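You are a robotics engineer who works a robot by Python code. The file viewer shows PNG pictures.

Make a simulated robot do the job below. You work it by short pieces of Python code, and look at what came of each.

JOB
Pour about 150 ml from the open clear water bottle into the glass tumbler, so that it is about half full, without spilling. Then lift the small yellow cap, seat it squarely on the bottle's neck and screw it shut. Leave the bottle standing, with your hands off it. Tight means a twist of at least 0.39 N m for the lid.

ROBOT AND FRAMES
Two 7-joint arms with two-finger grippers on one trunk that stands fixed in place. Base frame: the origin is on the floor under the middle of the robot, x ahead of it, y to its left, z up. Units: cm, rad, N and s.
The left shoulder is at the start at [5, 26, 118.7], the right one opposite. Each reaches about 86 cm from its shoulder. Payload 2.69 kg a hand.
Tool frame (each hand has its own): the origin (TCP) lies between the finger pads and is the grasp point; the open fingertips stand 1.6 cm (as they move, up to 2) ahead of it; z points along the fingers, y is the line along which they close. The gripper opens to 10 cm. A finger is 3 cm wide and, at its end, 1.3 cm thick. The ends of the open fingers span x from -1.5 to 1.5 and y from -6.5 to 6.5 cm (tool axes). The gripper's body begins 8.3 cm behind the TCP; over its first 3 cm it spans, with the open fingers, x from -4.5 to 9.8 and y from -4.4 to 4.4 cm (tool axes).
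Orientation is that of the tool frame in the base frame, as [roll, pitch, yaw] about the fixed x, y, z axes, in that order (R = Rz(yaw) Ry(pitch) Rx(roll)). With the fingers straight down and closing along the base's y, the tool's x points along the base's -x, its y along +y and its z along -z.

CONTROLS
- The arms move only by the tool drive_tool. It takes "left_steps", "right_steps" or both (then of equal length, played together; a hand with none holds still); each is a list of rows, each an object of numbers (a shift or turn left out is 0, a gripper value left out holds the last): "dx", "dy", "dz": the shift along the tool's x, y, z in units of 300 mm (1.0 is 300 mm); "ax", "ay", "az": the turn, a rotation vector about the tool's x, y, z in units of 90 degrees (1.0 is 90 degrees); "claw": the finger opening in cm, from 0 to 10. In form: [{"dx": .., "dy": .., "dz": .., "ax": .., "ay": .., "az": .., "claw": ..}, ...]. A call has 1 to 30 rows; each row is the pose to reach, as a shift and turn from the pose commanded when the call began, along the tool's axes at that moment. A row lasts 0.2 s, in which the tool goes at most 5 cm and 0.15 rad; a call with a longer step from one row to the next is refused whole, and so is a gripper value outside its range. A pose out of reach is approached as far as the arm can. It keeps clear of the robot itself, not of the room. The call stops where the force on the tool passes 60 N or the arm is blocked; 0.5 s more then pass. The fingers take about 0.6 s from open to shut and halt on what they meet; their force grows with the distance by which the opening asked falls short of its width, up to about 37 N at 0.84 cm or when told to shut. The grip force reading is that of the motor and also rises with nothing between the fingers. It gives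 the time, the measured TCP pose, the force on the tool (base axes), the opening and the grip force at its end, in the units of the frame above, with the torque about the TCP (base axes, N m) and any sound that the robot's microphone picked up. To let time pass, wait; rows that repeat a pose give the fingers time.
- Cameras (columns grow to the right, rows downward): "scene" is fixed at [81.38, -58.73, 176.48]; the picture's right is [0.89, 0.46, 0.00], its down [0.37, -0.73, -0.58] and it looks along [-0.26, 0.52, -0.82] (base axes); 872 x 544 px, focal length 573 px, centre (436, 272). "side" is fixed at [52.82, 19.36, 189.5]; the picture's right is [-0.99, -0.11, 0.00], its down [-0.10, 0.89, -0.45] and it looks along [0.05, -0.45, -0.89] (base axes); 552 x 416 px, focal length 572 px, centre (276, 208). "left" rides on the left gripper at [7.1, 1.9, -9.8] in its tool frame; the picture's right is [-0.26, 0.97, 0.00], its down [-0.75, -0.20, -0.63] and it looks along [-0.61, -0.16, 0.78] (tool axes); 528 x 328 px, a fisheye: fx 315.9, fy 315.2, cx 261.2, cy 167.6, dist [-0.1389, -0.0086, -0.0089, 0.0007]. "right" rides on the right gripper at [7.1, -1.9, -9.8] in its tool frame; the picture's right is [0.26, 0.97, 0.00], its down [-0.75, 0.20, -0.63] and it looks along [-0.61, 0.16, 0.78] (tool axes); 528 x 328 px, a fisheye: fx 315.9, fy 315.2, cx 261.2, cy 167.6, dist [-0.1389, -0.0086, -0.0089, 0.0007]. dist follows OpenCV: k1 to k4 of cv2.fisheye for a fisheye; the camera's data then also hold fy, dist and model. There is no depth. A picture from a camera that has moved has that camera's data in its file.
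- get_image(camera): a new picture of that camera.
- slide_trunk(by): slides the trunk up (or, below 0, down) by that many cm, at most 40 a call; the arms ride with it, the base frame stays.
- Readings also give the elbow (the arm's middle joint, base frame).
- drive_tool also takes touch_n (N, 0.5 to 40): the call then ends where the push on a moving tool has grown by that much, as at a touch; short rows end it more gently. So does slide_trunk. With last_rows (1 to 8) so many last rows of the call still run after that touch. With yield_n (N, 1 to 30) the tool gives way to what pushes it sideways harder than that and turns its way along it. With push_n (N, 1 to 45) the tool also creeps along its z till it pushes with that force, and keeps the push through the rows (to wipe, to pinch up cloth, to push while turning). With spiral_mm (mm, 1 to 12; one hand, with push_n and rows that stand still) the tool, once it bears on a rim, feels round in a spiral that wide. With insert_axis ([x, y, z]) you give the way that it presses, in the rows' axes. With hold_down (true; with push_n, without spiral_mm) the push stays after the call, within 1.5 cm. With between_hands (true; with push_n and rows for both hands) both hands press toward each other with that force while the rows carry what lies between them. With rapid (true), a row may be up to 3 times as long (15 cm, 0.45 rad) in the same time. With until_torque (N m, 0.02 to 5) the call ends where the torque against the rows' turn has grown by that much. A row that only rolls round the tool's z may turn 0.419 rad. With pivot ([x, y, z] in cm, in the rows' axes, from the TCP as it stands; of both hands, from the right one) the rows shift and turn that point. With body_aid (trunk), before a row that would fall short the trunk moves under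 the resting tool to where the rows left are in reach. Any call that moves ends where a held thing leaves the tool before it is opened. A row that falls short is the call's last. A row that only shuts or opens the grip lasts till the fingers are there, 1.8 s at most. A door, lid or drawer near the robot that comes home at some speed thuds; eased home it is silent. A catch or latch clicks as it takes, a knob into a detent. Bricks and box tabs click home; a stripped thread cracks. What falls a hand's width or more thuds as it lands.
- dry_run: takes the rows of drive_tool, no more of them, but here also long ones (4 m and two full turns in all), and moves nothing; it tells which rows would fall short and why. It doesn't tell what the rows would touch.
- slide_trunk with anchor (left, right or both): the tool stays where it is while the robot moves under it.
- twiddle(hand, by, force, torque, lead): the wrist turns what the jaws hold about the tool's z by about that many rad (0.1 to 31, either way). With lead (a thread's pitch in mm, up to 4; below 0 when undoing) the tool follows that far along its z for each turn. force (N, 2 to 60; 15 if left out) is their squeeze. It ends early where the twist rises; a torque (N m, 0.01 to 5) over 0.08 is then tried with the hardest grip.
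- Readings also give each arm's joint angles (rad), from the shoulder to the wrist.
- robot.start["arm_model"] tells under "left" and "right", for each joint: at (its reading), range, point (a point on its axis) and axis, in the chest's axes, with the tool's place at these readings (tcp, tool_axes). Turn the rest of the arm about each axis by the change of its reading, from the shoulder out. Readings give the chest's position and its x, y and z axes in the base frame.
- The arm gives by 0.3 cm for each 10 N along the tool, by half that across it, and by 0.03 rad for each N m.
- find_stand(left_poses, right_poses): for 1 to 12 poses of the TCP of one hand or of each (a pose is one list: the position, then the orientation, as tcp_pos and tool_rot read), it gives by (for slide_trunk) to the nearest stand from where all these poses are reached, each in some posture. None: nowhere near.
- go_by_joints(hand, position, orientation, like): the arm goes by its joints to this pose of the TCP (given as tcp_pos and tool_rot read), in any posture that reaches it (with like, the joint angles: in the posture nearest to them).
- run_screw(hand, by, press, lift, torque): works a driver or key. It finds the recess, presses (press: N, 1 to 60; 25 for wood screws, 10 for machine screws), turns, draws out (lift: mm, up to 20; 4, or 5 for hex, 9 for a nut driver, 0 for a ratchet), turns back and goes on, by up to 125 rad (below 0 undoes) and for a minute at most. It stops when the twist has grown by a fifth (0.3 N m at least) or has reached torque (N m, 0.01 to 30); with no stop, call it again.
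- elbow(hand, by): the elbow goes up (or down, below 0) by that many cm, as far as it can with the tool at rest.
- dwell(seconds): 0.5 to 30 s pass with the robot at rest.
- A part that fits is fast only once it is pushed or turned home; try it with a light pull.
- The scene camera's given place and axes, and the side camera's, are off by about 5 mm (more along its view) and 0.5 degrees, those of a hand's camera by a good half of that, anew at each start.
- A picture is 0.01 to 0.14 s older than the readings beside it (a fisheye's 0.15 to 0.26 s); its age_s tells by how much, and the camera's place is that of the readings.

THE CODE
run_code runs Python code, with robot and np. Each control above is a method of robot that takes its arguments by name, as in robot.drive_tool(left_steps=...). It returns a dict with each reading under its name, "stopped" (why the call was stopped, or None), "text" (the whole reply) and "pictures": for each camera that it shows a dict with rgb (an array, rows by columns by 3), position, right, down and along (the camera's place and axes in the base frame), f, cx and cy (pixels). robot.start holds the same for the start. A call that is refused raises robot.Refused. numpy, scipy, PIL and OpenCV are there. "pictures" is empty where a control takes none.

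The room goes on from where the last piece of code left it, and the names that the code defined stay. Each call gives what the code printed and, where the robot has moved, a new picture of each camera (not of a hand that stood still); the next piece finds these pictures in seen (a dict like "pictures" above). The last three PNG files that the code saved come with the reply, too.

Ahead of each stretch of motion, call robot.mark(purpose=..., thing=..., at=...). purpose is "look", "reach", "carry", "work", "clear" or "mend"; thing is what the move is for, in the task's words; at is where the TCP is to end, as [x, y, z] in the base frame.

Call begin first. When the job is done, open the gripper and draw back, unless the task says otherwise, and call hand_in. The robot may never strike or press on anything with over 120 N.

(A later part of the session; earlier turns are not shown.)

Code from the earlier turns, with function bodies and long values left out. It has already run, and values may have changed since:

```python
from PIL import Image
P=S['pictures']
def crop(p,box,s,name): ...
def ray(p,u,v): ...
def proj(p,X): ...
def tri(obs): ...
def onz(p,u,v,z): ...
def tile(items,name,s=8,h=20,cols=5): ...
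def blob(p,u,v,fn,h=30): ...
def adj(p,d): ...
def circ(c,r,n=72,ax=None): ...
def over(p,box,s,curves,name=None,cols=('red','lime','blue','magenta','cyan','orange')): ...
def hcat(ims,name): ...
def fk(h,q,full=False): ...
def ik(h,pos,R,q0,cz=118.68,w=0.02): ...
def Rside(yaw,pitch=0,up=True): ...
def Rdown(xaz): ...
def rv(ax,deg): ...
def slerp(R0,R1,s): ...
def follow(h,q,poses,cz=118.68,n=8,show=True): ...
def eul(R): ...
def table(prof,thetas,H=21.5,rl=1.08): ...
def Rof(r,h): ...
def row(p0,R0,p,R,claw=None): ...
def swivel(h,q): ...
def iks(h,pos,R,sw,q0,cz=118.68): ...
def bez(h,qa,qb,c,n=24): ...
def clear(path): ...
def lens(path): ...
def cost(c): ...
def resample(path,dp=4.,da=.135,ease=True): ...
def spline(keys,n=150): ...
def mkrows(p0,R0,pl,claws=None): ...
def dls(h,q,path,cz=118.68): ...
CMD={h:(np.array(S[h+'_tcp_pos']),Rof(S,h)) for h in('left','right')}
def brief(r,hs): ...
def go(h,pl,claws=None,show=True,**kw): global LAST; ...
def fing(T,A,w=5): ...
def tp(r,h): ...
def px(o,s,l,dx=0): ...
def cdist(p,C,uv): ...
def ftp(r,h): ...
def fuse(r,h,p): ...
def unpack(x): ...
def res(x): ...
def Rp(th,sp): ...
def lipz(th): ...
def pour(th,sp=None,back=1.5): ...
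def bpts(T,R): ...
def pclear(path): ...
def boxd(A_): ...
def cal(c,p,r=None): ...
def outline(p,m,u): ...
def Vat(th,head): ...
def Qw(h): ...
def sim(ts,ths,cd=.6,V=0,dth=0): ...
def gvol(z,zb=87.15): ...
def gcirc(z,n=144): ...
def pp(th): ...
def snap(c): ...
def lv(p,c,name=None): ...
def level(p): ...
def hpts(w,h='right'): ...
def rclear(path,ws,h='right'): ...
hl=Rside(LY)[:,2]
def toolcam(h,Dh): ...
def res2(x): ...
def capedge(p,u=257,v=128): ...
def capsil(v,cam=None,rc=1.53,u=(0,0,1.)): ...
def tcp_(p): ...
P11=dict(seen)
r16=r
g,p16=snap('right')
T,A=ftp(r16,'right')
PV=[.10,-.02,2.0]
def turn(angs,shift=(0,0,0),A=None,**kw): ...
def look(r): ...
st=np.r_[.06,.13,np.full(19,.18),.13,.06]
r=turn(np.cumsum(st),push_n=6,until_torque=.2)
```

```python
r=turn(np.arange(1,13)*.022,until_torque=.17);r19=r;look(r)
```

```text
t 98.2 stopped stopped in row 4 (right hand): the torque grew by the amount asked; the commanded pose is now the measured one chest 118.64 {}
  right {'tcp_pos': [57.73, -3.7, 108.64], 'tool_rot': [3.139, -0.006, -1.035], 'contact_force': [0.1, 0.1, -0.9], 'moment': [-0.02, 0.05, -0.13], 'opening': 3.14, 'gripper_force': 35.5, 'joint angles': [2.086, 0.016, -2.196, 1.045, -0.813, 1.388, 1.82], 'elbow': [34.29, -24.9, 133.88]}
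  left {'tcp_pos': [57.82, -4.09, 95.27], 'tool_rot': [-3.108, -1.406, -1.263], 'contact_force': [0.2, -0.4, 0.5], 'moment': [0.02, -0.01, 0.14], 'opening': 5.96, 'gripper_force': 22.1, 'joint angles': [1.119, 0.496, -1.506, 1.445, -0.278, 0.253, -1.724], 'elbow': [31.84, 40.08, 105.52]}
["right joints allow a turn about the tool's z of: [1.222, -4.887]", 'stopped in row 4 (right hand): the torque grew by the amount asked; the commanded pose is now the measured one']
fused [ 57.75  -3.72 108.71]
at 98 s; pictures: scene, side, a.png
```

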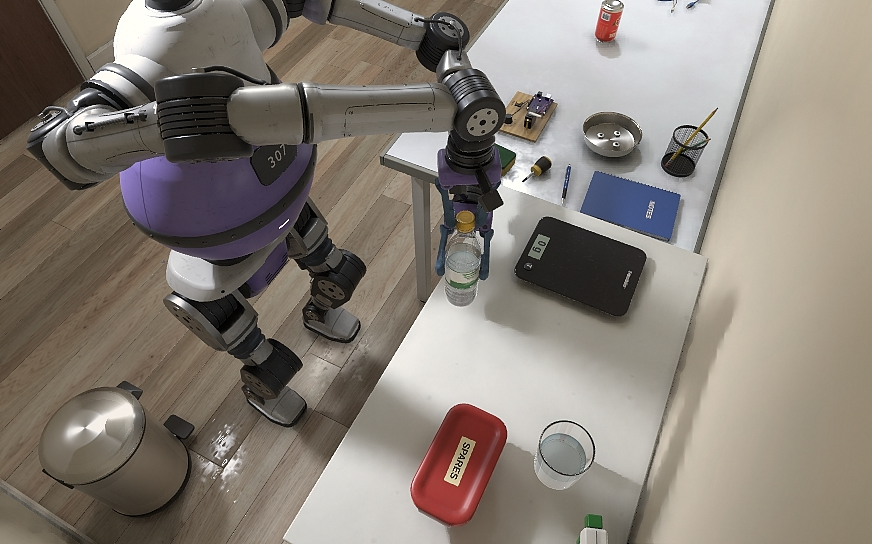

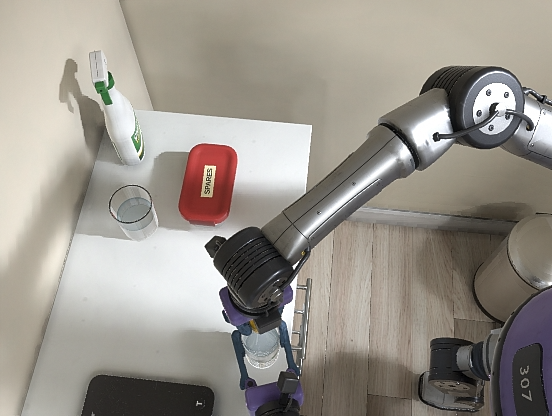

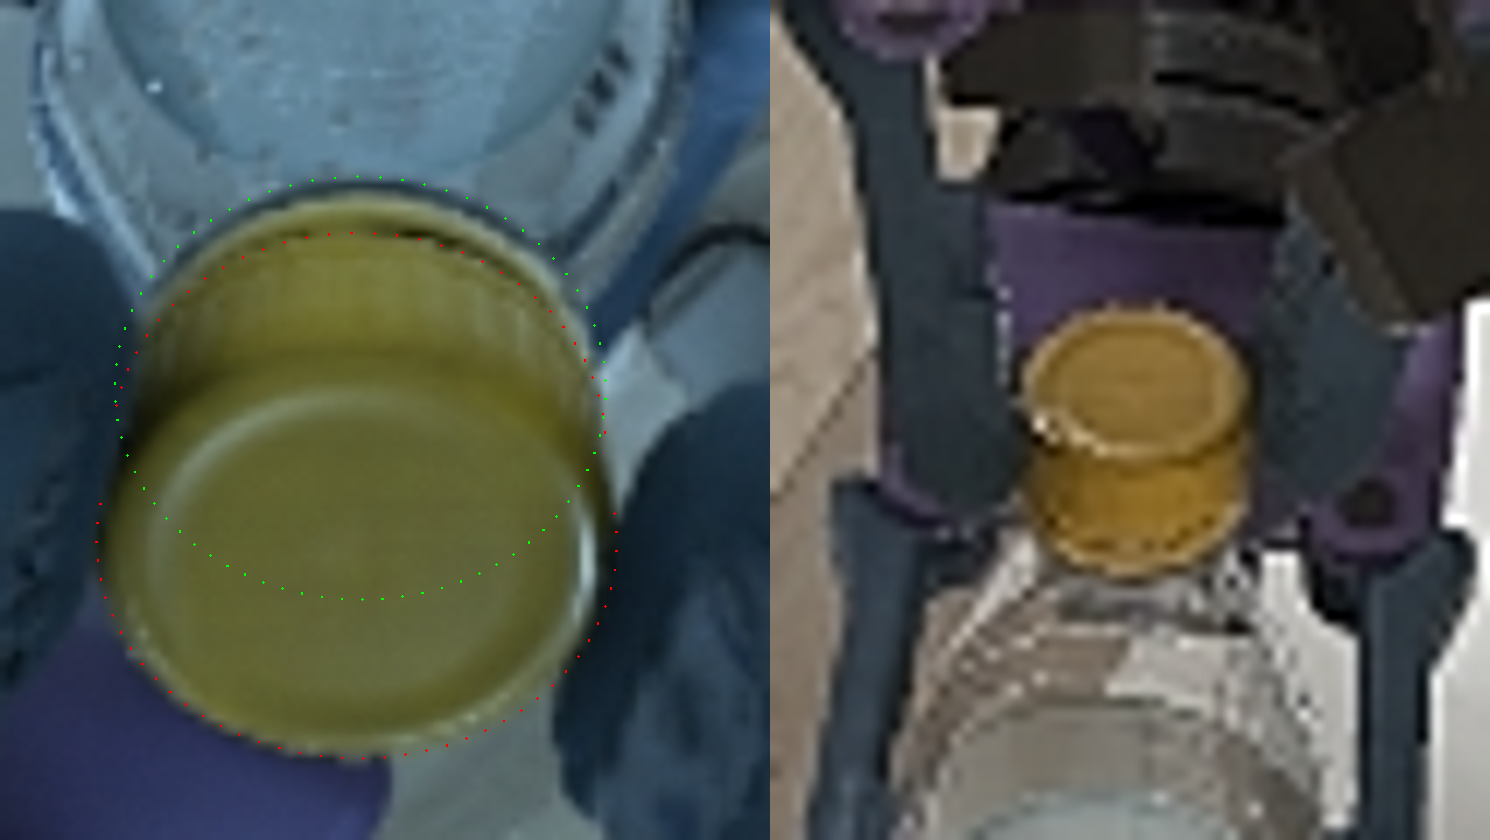

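```python
for i in range(5):
    a=.07 if i==0 else .045
    r=robot.drive_tool(right_steps=[dict(az=a*s_/(np.pi/2)) for s_ in (.35,.75,1)],pivot=PV)
    tq=(r['left_moment'][2]-r['right_moment'][2])/2
    print(r['t'],r['stopped'],r['right_tool_rot'],r['right_moment'],r['left_moment'],r['right_contact_force'],[l for l in r['text'].split('\n') if not l.startswith(('left_','right_','chest','trunk','t:'))])
    if tq>.55 or r['stopped']: break
r20=r;look(r)
g,pL=snap('left');hcat([over(P11['left'],(130,40,380,300),3,[]),over(pL,(130,40,380,300),3,[])],'b.png')
```

```text
99.1 None [3.134, -0.006, -1.092] [-0.02, -0.06, 0.51] [-0.02, 0.08, -0.5] [-0.4, -0.7, -0.2] ["right joints allow a turn about the tool's z of: [1.222, -4.887]"]
100.0 None [3.134, -0.007, -1.145] [-0.05, 0.11, 0.54] [-0.07, 0.09, -0.54] [-1.6, -0.3, -0.1] ["right joints allow a turn about the tool's z of: [1.222, -5.061]"]
100.9 None [3.134, -0.005, -1.188] [0.04, 0.0, 0.65] [-0.03, 0.14, -0.62] [-0.5, 0.1, 0.0] ["right joints allow a turn about the tool's z of: [1.222, -5.061]"]
101.7 None [3.132, -0.005, -1.237] [-0.03, -0.04, 0.68] [-0.08, 0.11, -0.62] [0.0, -1.7, 0.4] ["right joints allow a turn about the tool's z of: [1.047, -5.061]"]
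102.5 None [3.134, -0.009, -1.279] [0.01, -0.01, 0.68] [-0.05, 0.16, -0.65] [-0.8, -1.6, 0.0] ["right joints allow a turn about the tool's z of: [1.047, -5.236]"]
at 103 s; pictures: scene, right, side, a.png, b.png
```

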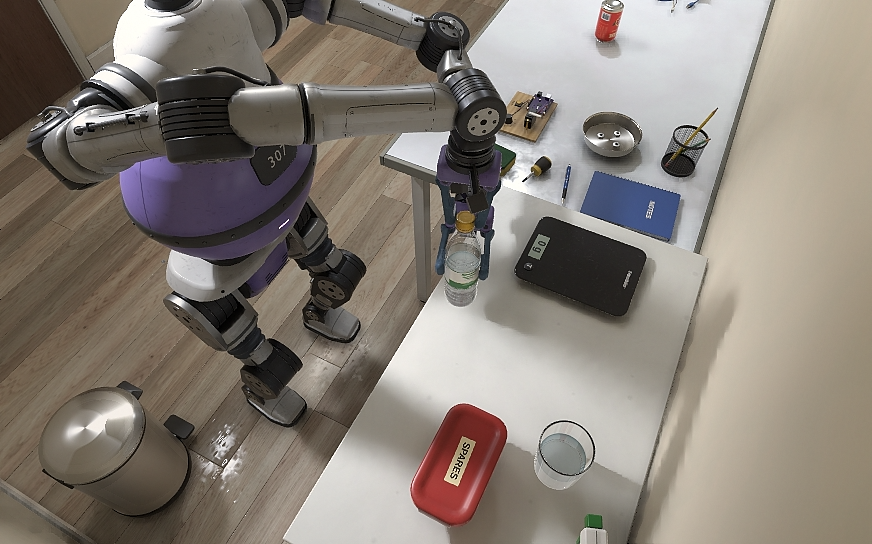

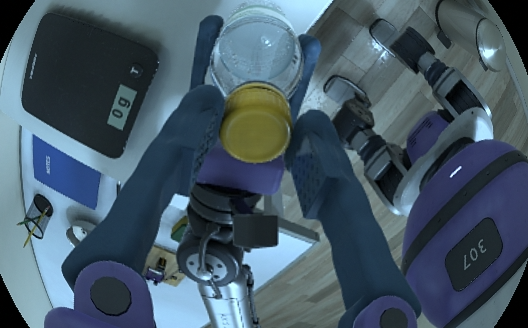

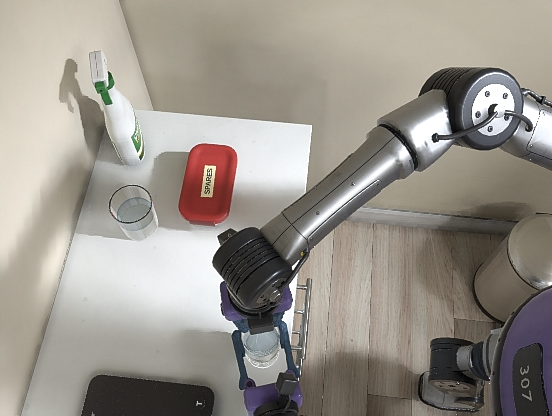

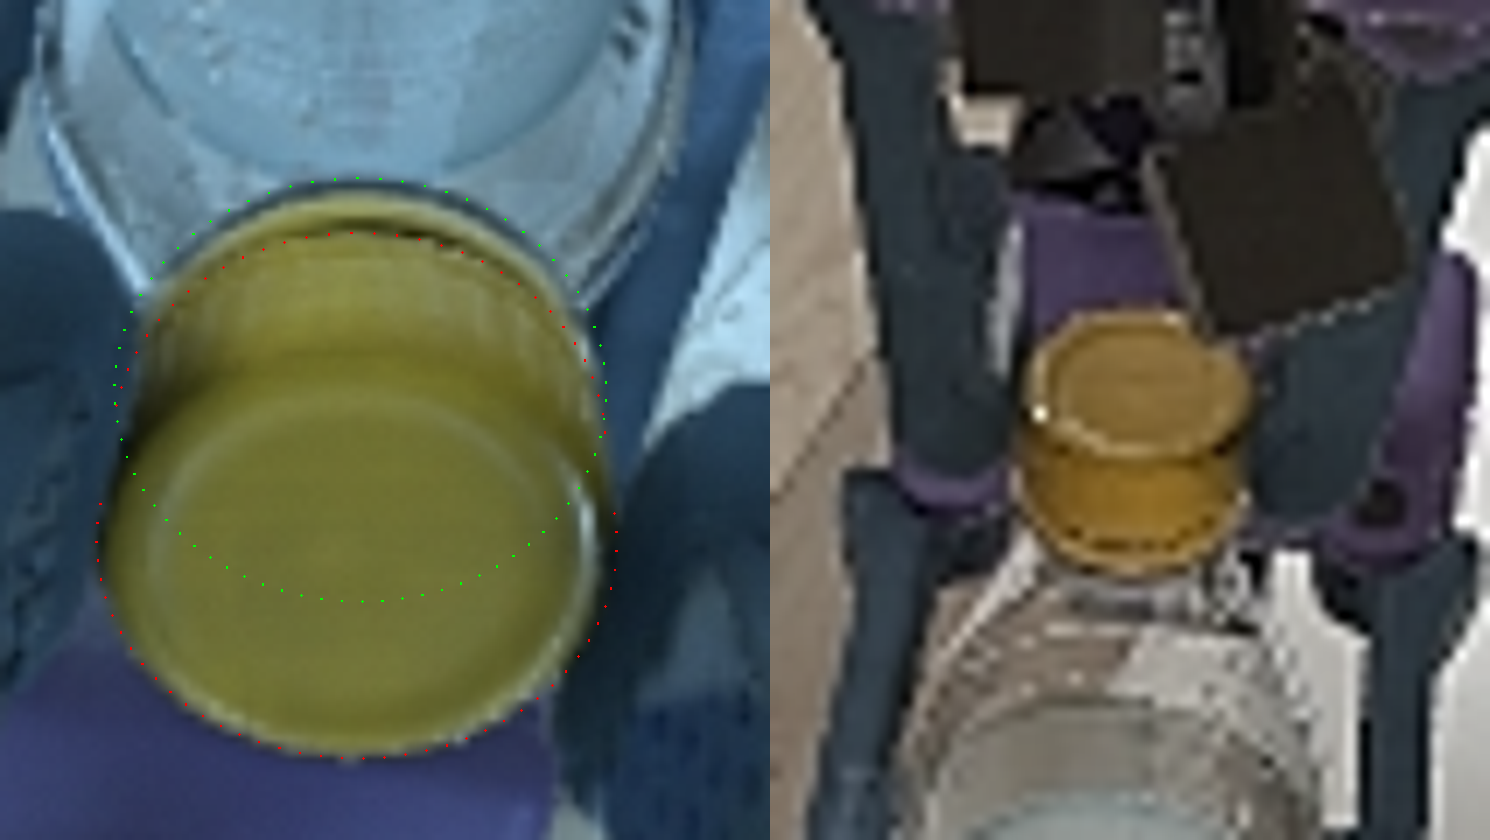

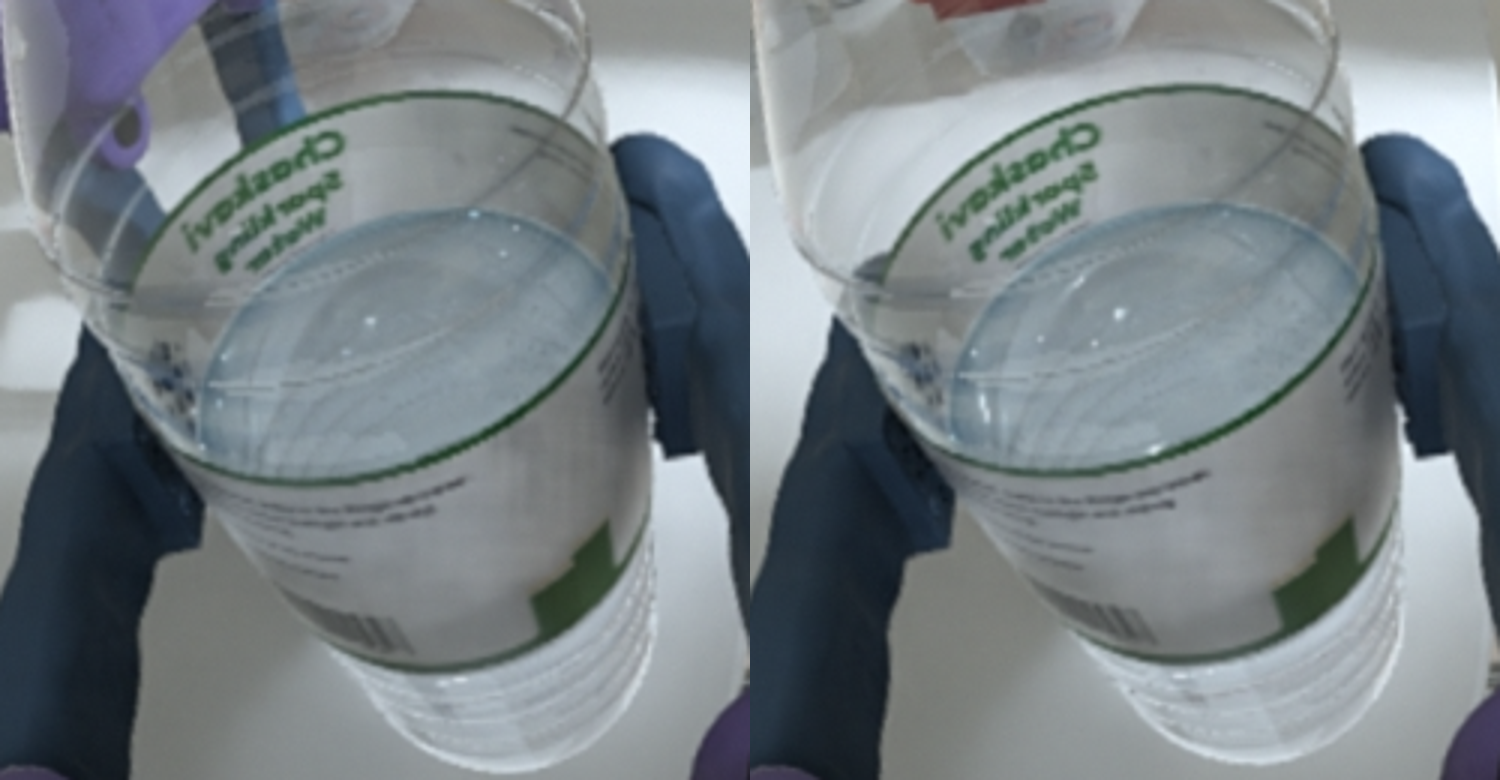

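```python
T,A=ftp(r20,'right');CMD['right']=(T,A)
endR=T+[-8,-12,8]
robot.mark(purpose='clear',thing='yellow cap',at=endR.round(1).tolist())
pl=[(T,A)]+resample(spline([(T,A),(T+[0,0,3],A),(T+[-1.5,-2.2,6],A),(endR,A)],30),3)
r=go('right',pl,[6]+list(np.linspace(6,8,len(pl)-1)));brief(r,['left'])
TL,AL=CMD['left'];endL=TL-12*hl+[-1,0,3]
plx=[(TL,AL)]*2+resample(spline([(TL,AL),(TL-5*hl+[0,0,.5],AL),(endL,AL)],20),2.5)
dr=robot.dry_run(left_steps=mkrows(TL,AL,plx))['text'];print(dr)
if not r['stopped'] and dr.startswith('every'):
    robot.mark(purpose='clear',thing='water bottle',at=endL.round(1).tolist())
    r=go('left',plx,[7]+[10]*(len(plx)-1))
g,ps=snap('scene');g,pd=snap('side');g,pr=snap('right')
z,_,_=level(ps);print(z,gvol(z))
hcat([over(ps,(430,195,500,315),7,[]),over(pd,(225,295,300,380),9,[])],'a.png')
df=lambda a,b:Image.fromarray(np.clip(128+a['rgb'].astype(int)-b['rgb'],0,255).astype(np.uint8))
hcat([df(ps,P['scene']),df(pd,P['side'])],'b.png')
```

```text
t 105.3 stopped None chest 118.65 {}
  right {'tcp_pos': [49.7, -15.66, 116.61], 'tool_rot': [-3.139, -0.008, -1.286], 'contact_force': [-0.3, -0.5, -0.1], 'moment': [0.02, 0.02, -0.01], 'opening': 8.02, 'gripper_force': 0.1, 'joint angles': [2.381, 0.422, -2.187, 1.541, -0.843, 1.436, 2.121], 'elbow': [27.06, -38.04, 140.08]}
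  off [-0.08  0.03 -0.07] [ 0.22 -0.54 -0.4 ]
t 105.3 stopped None chest 118.65 {}
  left {'tcp_pos': [57.89, -3.86, 95.16], 'tool_rot': [-3.115, -1.401, -1.259], 'contact_force': [-0.5, -0.1, -0.2], 'moment': [0.06, 0.05, 0.02], 'opening': 5.96, 'gripper_force': 21.8, 'joint angles': [1.122, 0.496, -1.511, 1.443, -0.278, 0.258, -1.721], 'elbow': [32.21, 39.71, 106.04]}
every row is in reach
t 108.6 stopped None chest 118.65 {}
  left {'tcp_pos': [52.82, 7.55, 98.16], 'tool_rot': [-3.12, -1.4, -1.257], 'contact_force': [0.6, -0.9, -1.0], 'moment': [-0.01, -0.01, -0.01], 'opening': 9.99, 'gripper_force': 0.0, 'joint angles': [1.1, 0.871, -1.468, 1.759, -0.295, 0.323, -1.688], 'elbow': [25.62, 49.89, 108.54]}
  off [-0.01  0.29  0.16] [-0.13 -0.27 -0.8 ]
91.24999999999979 154.35003772058323
at 109 s; pictures: scene, right, left, side, a.png, b.png
```

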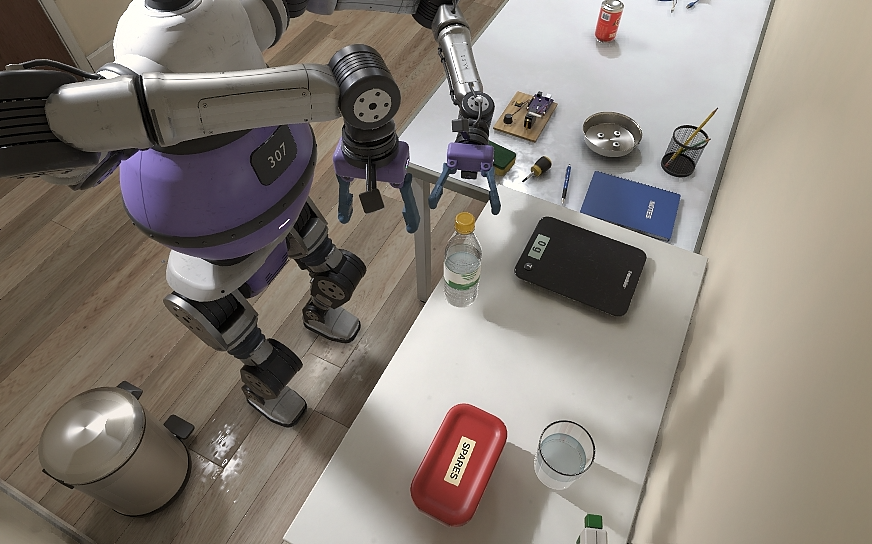

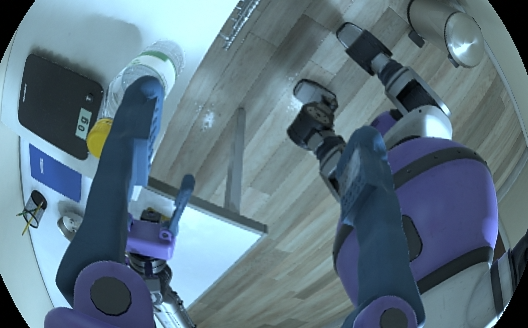

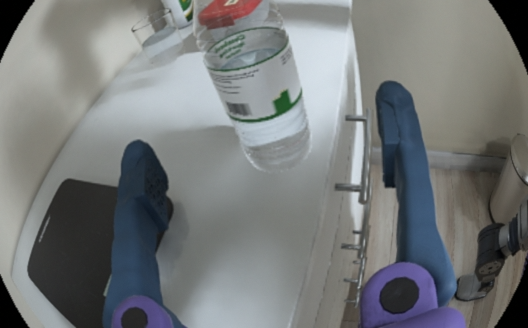

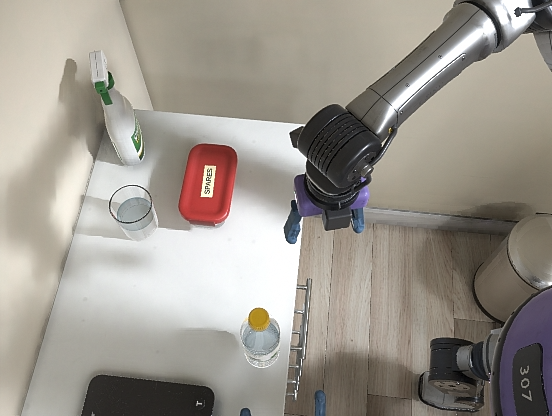

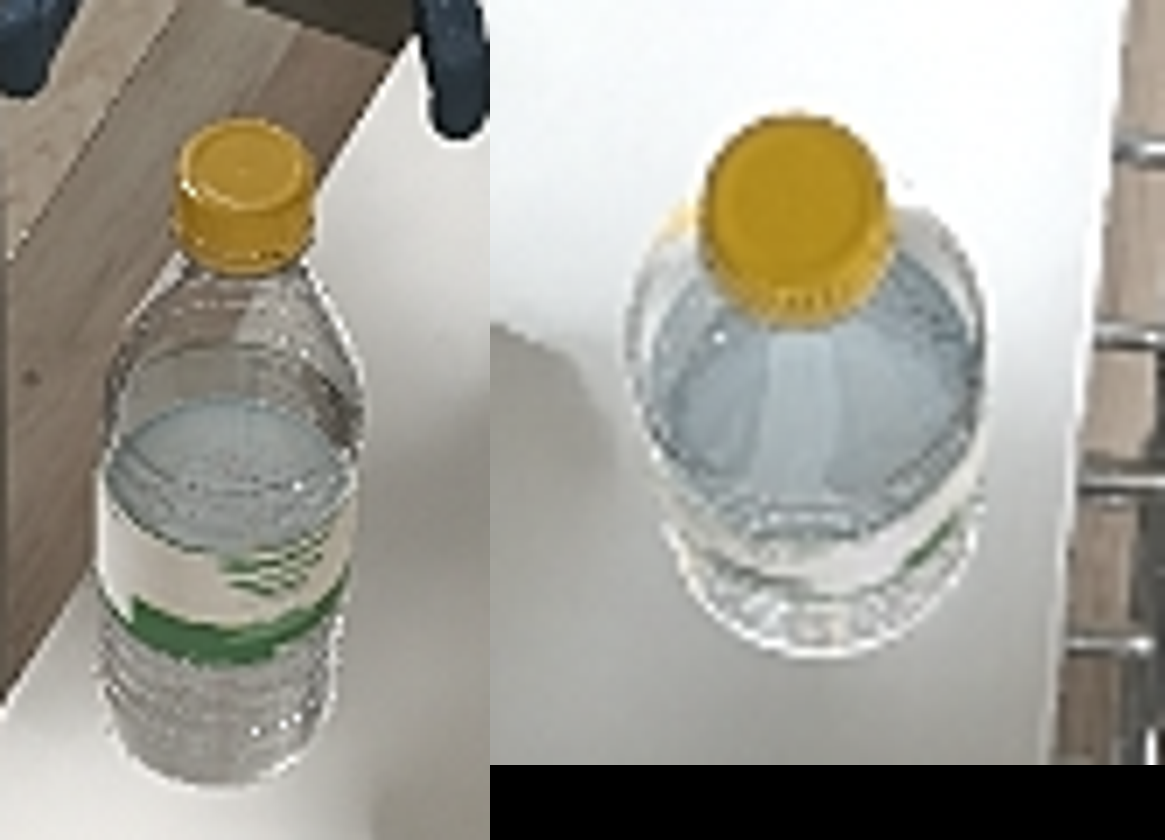

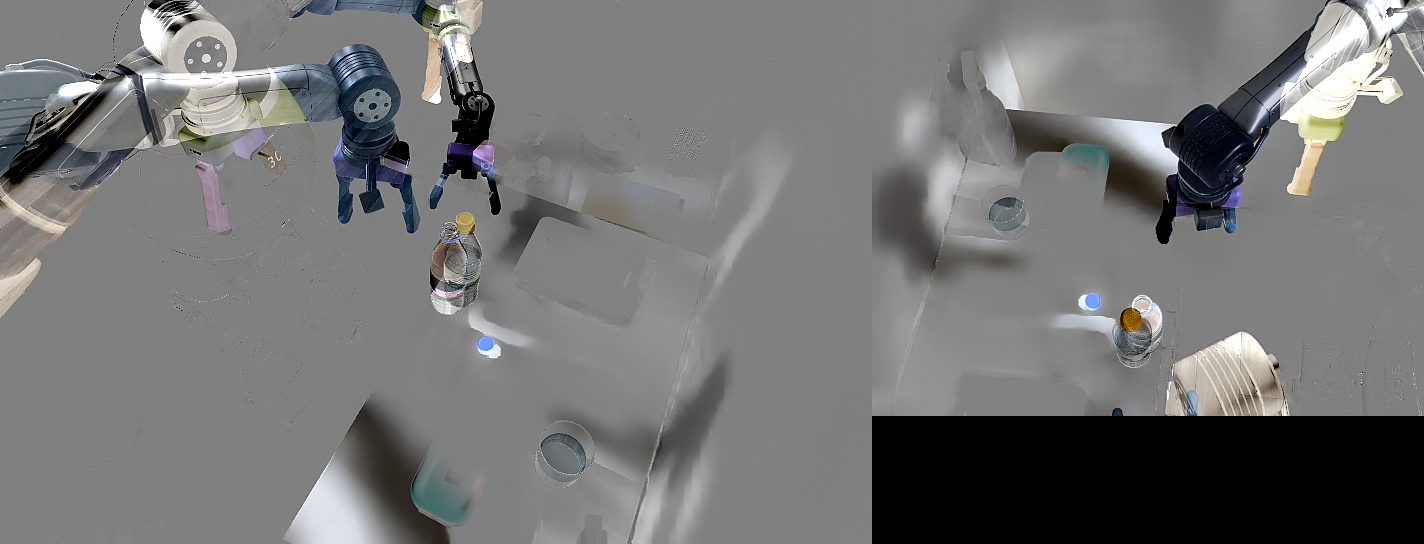

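Request:
hand_in()

```text
Handed in.
```

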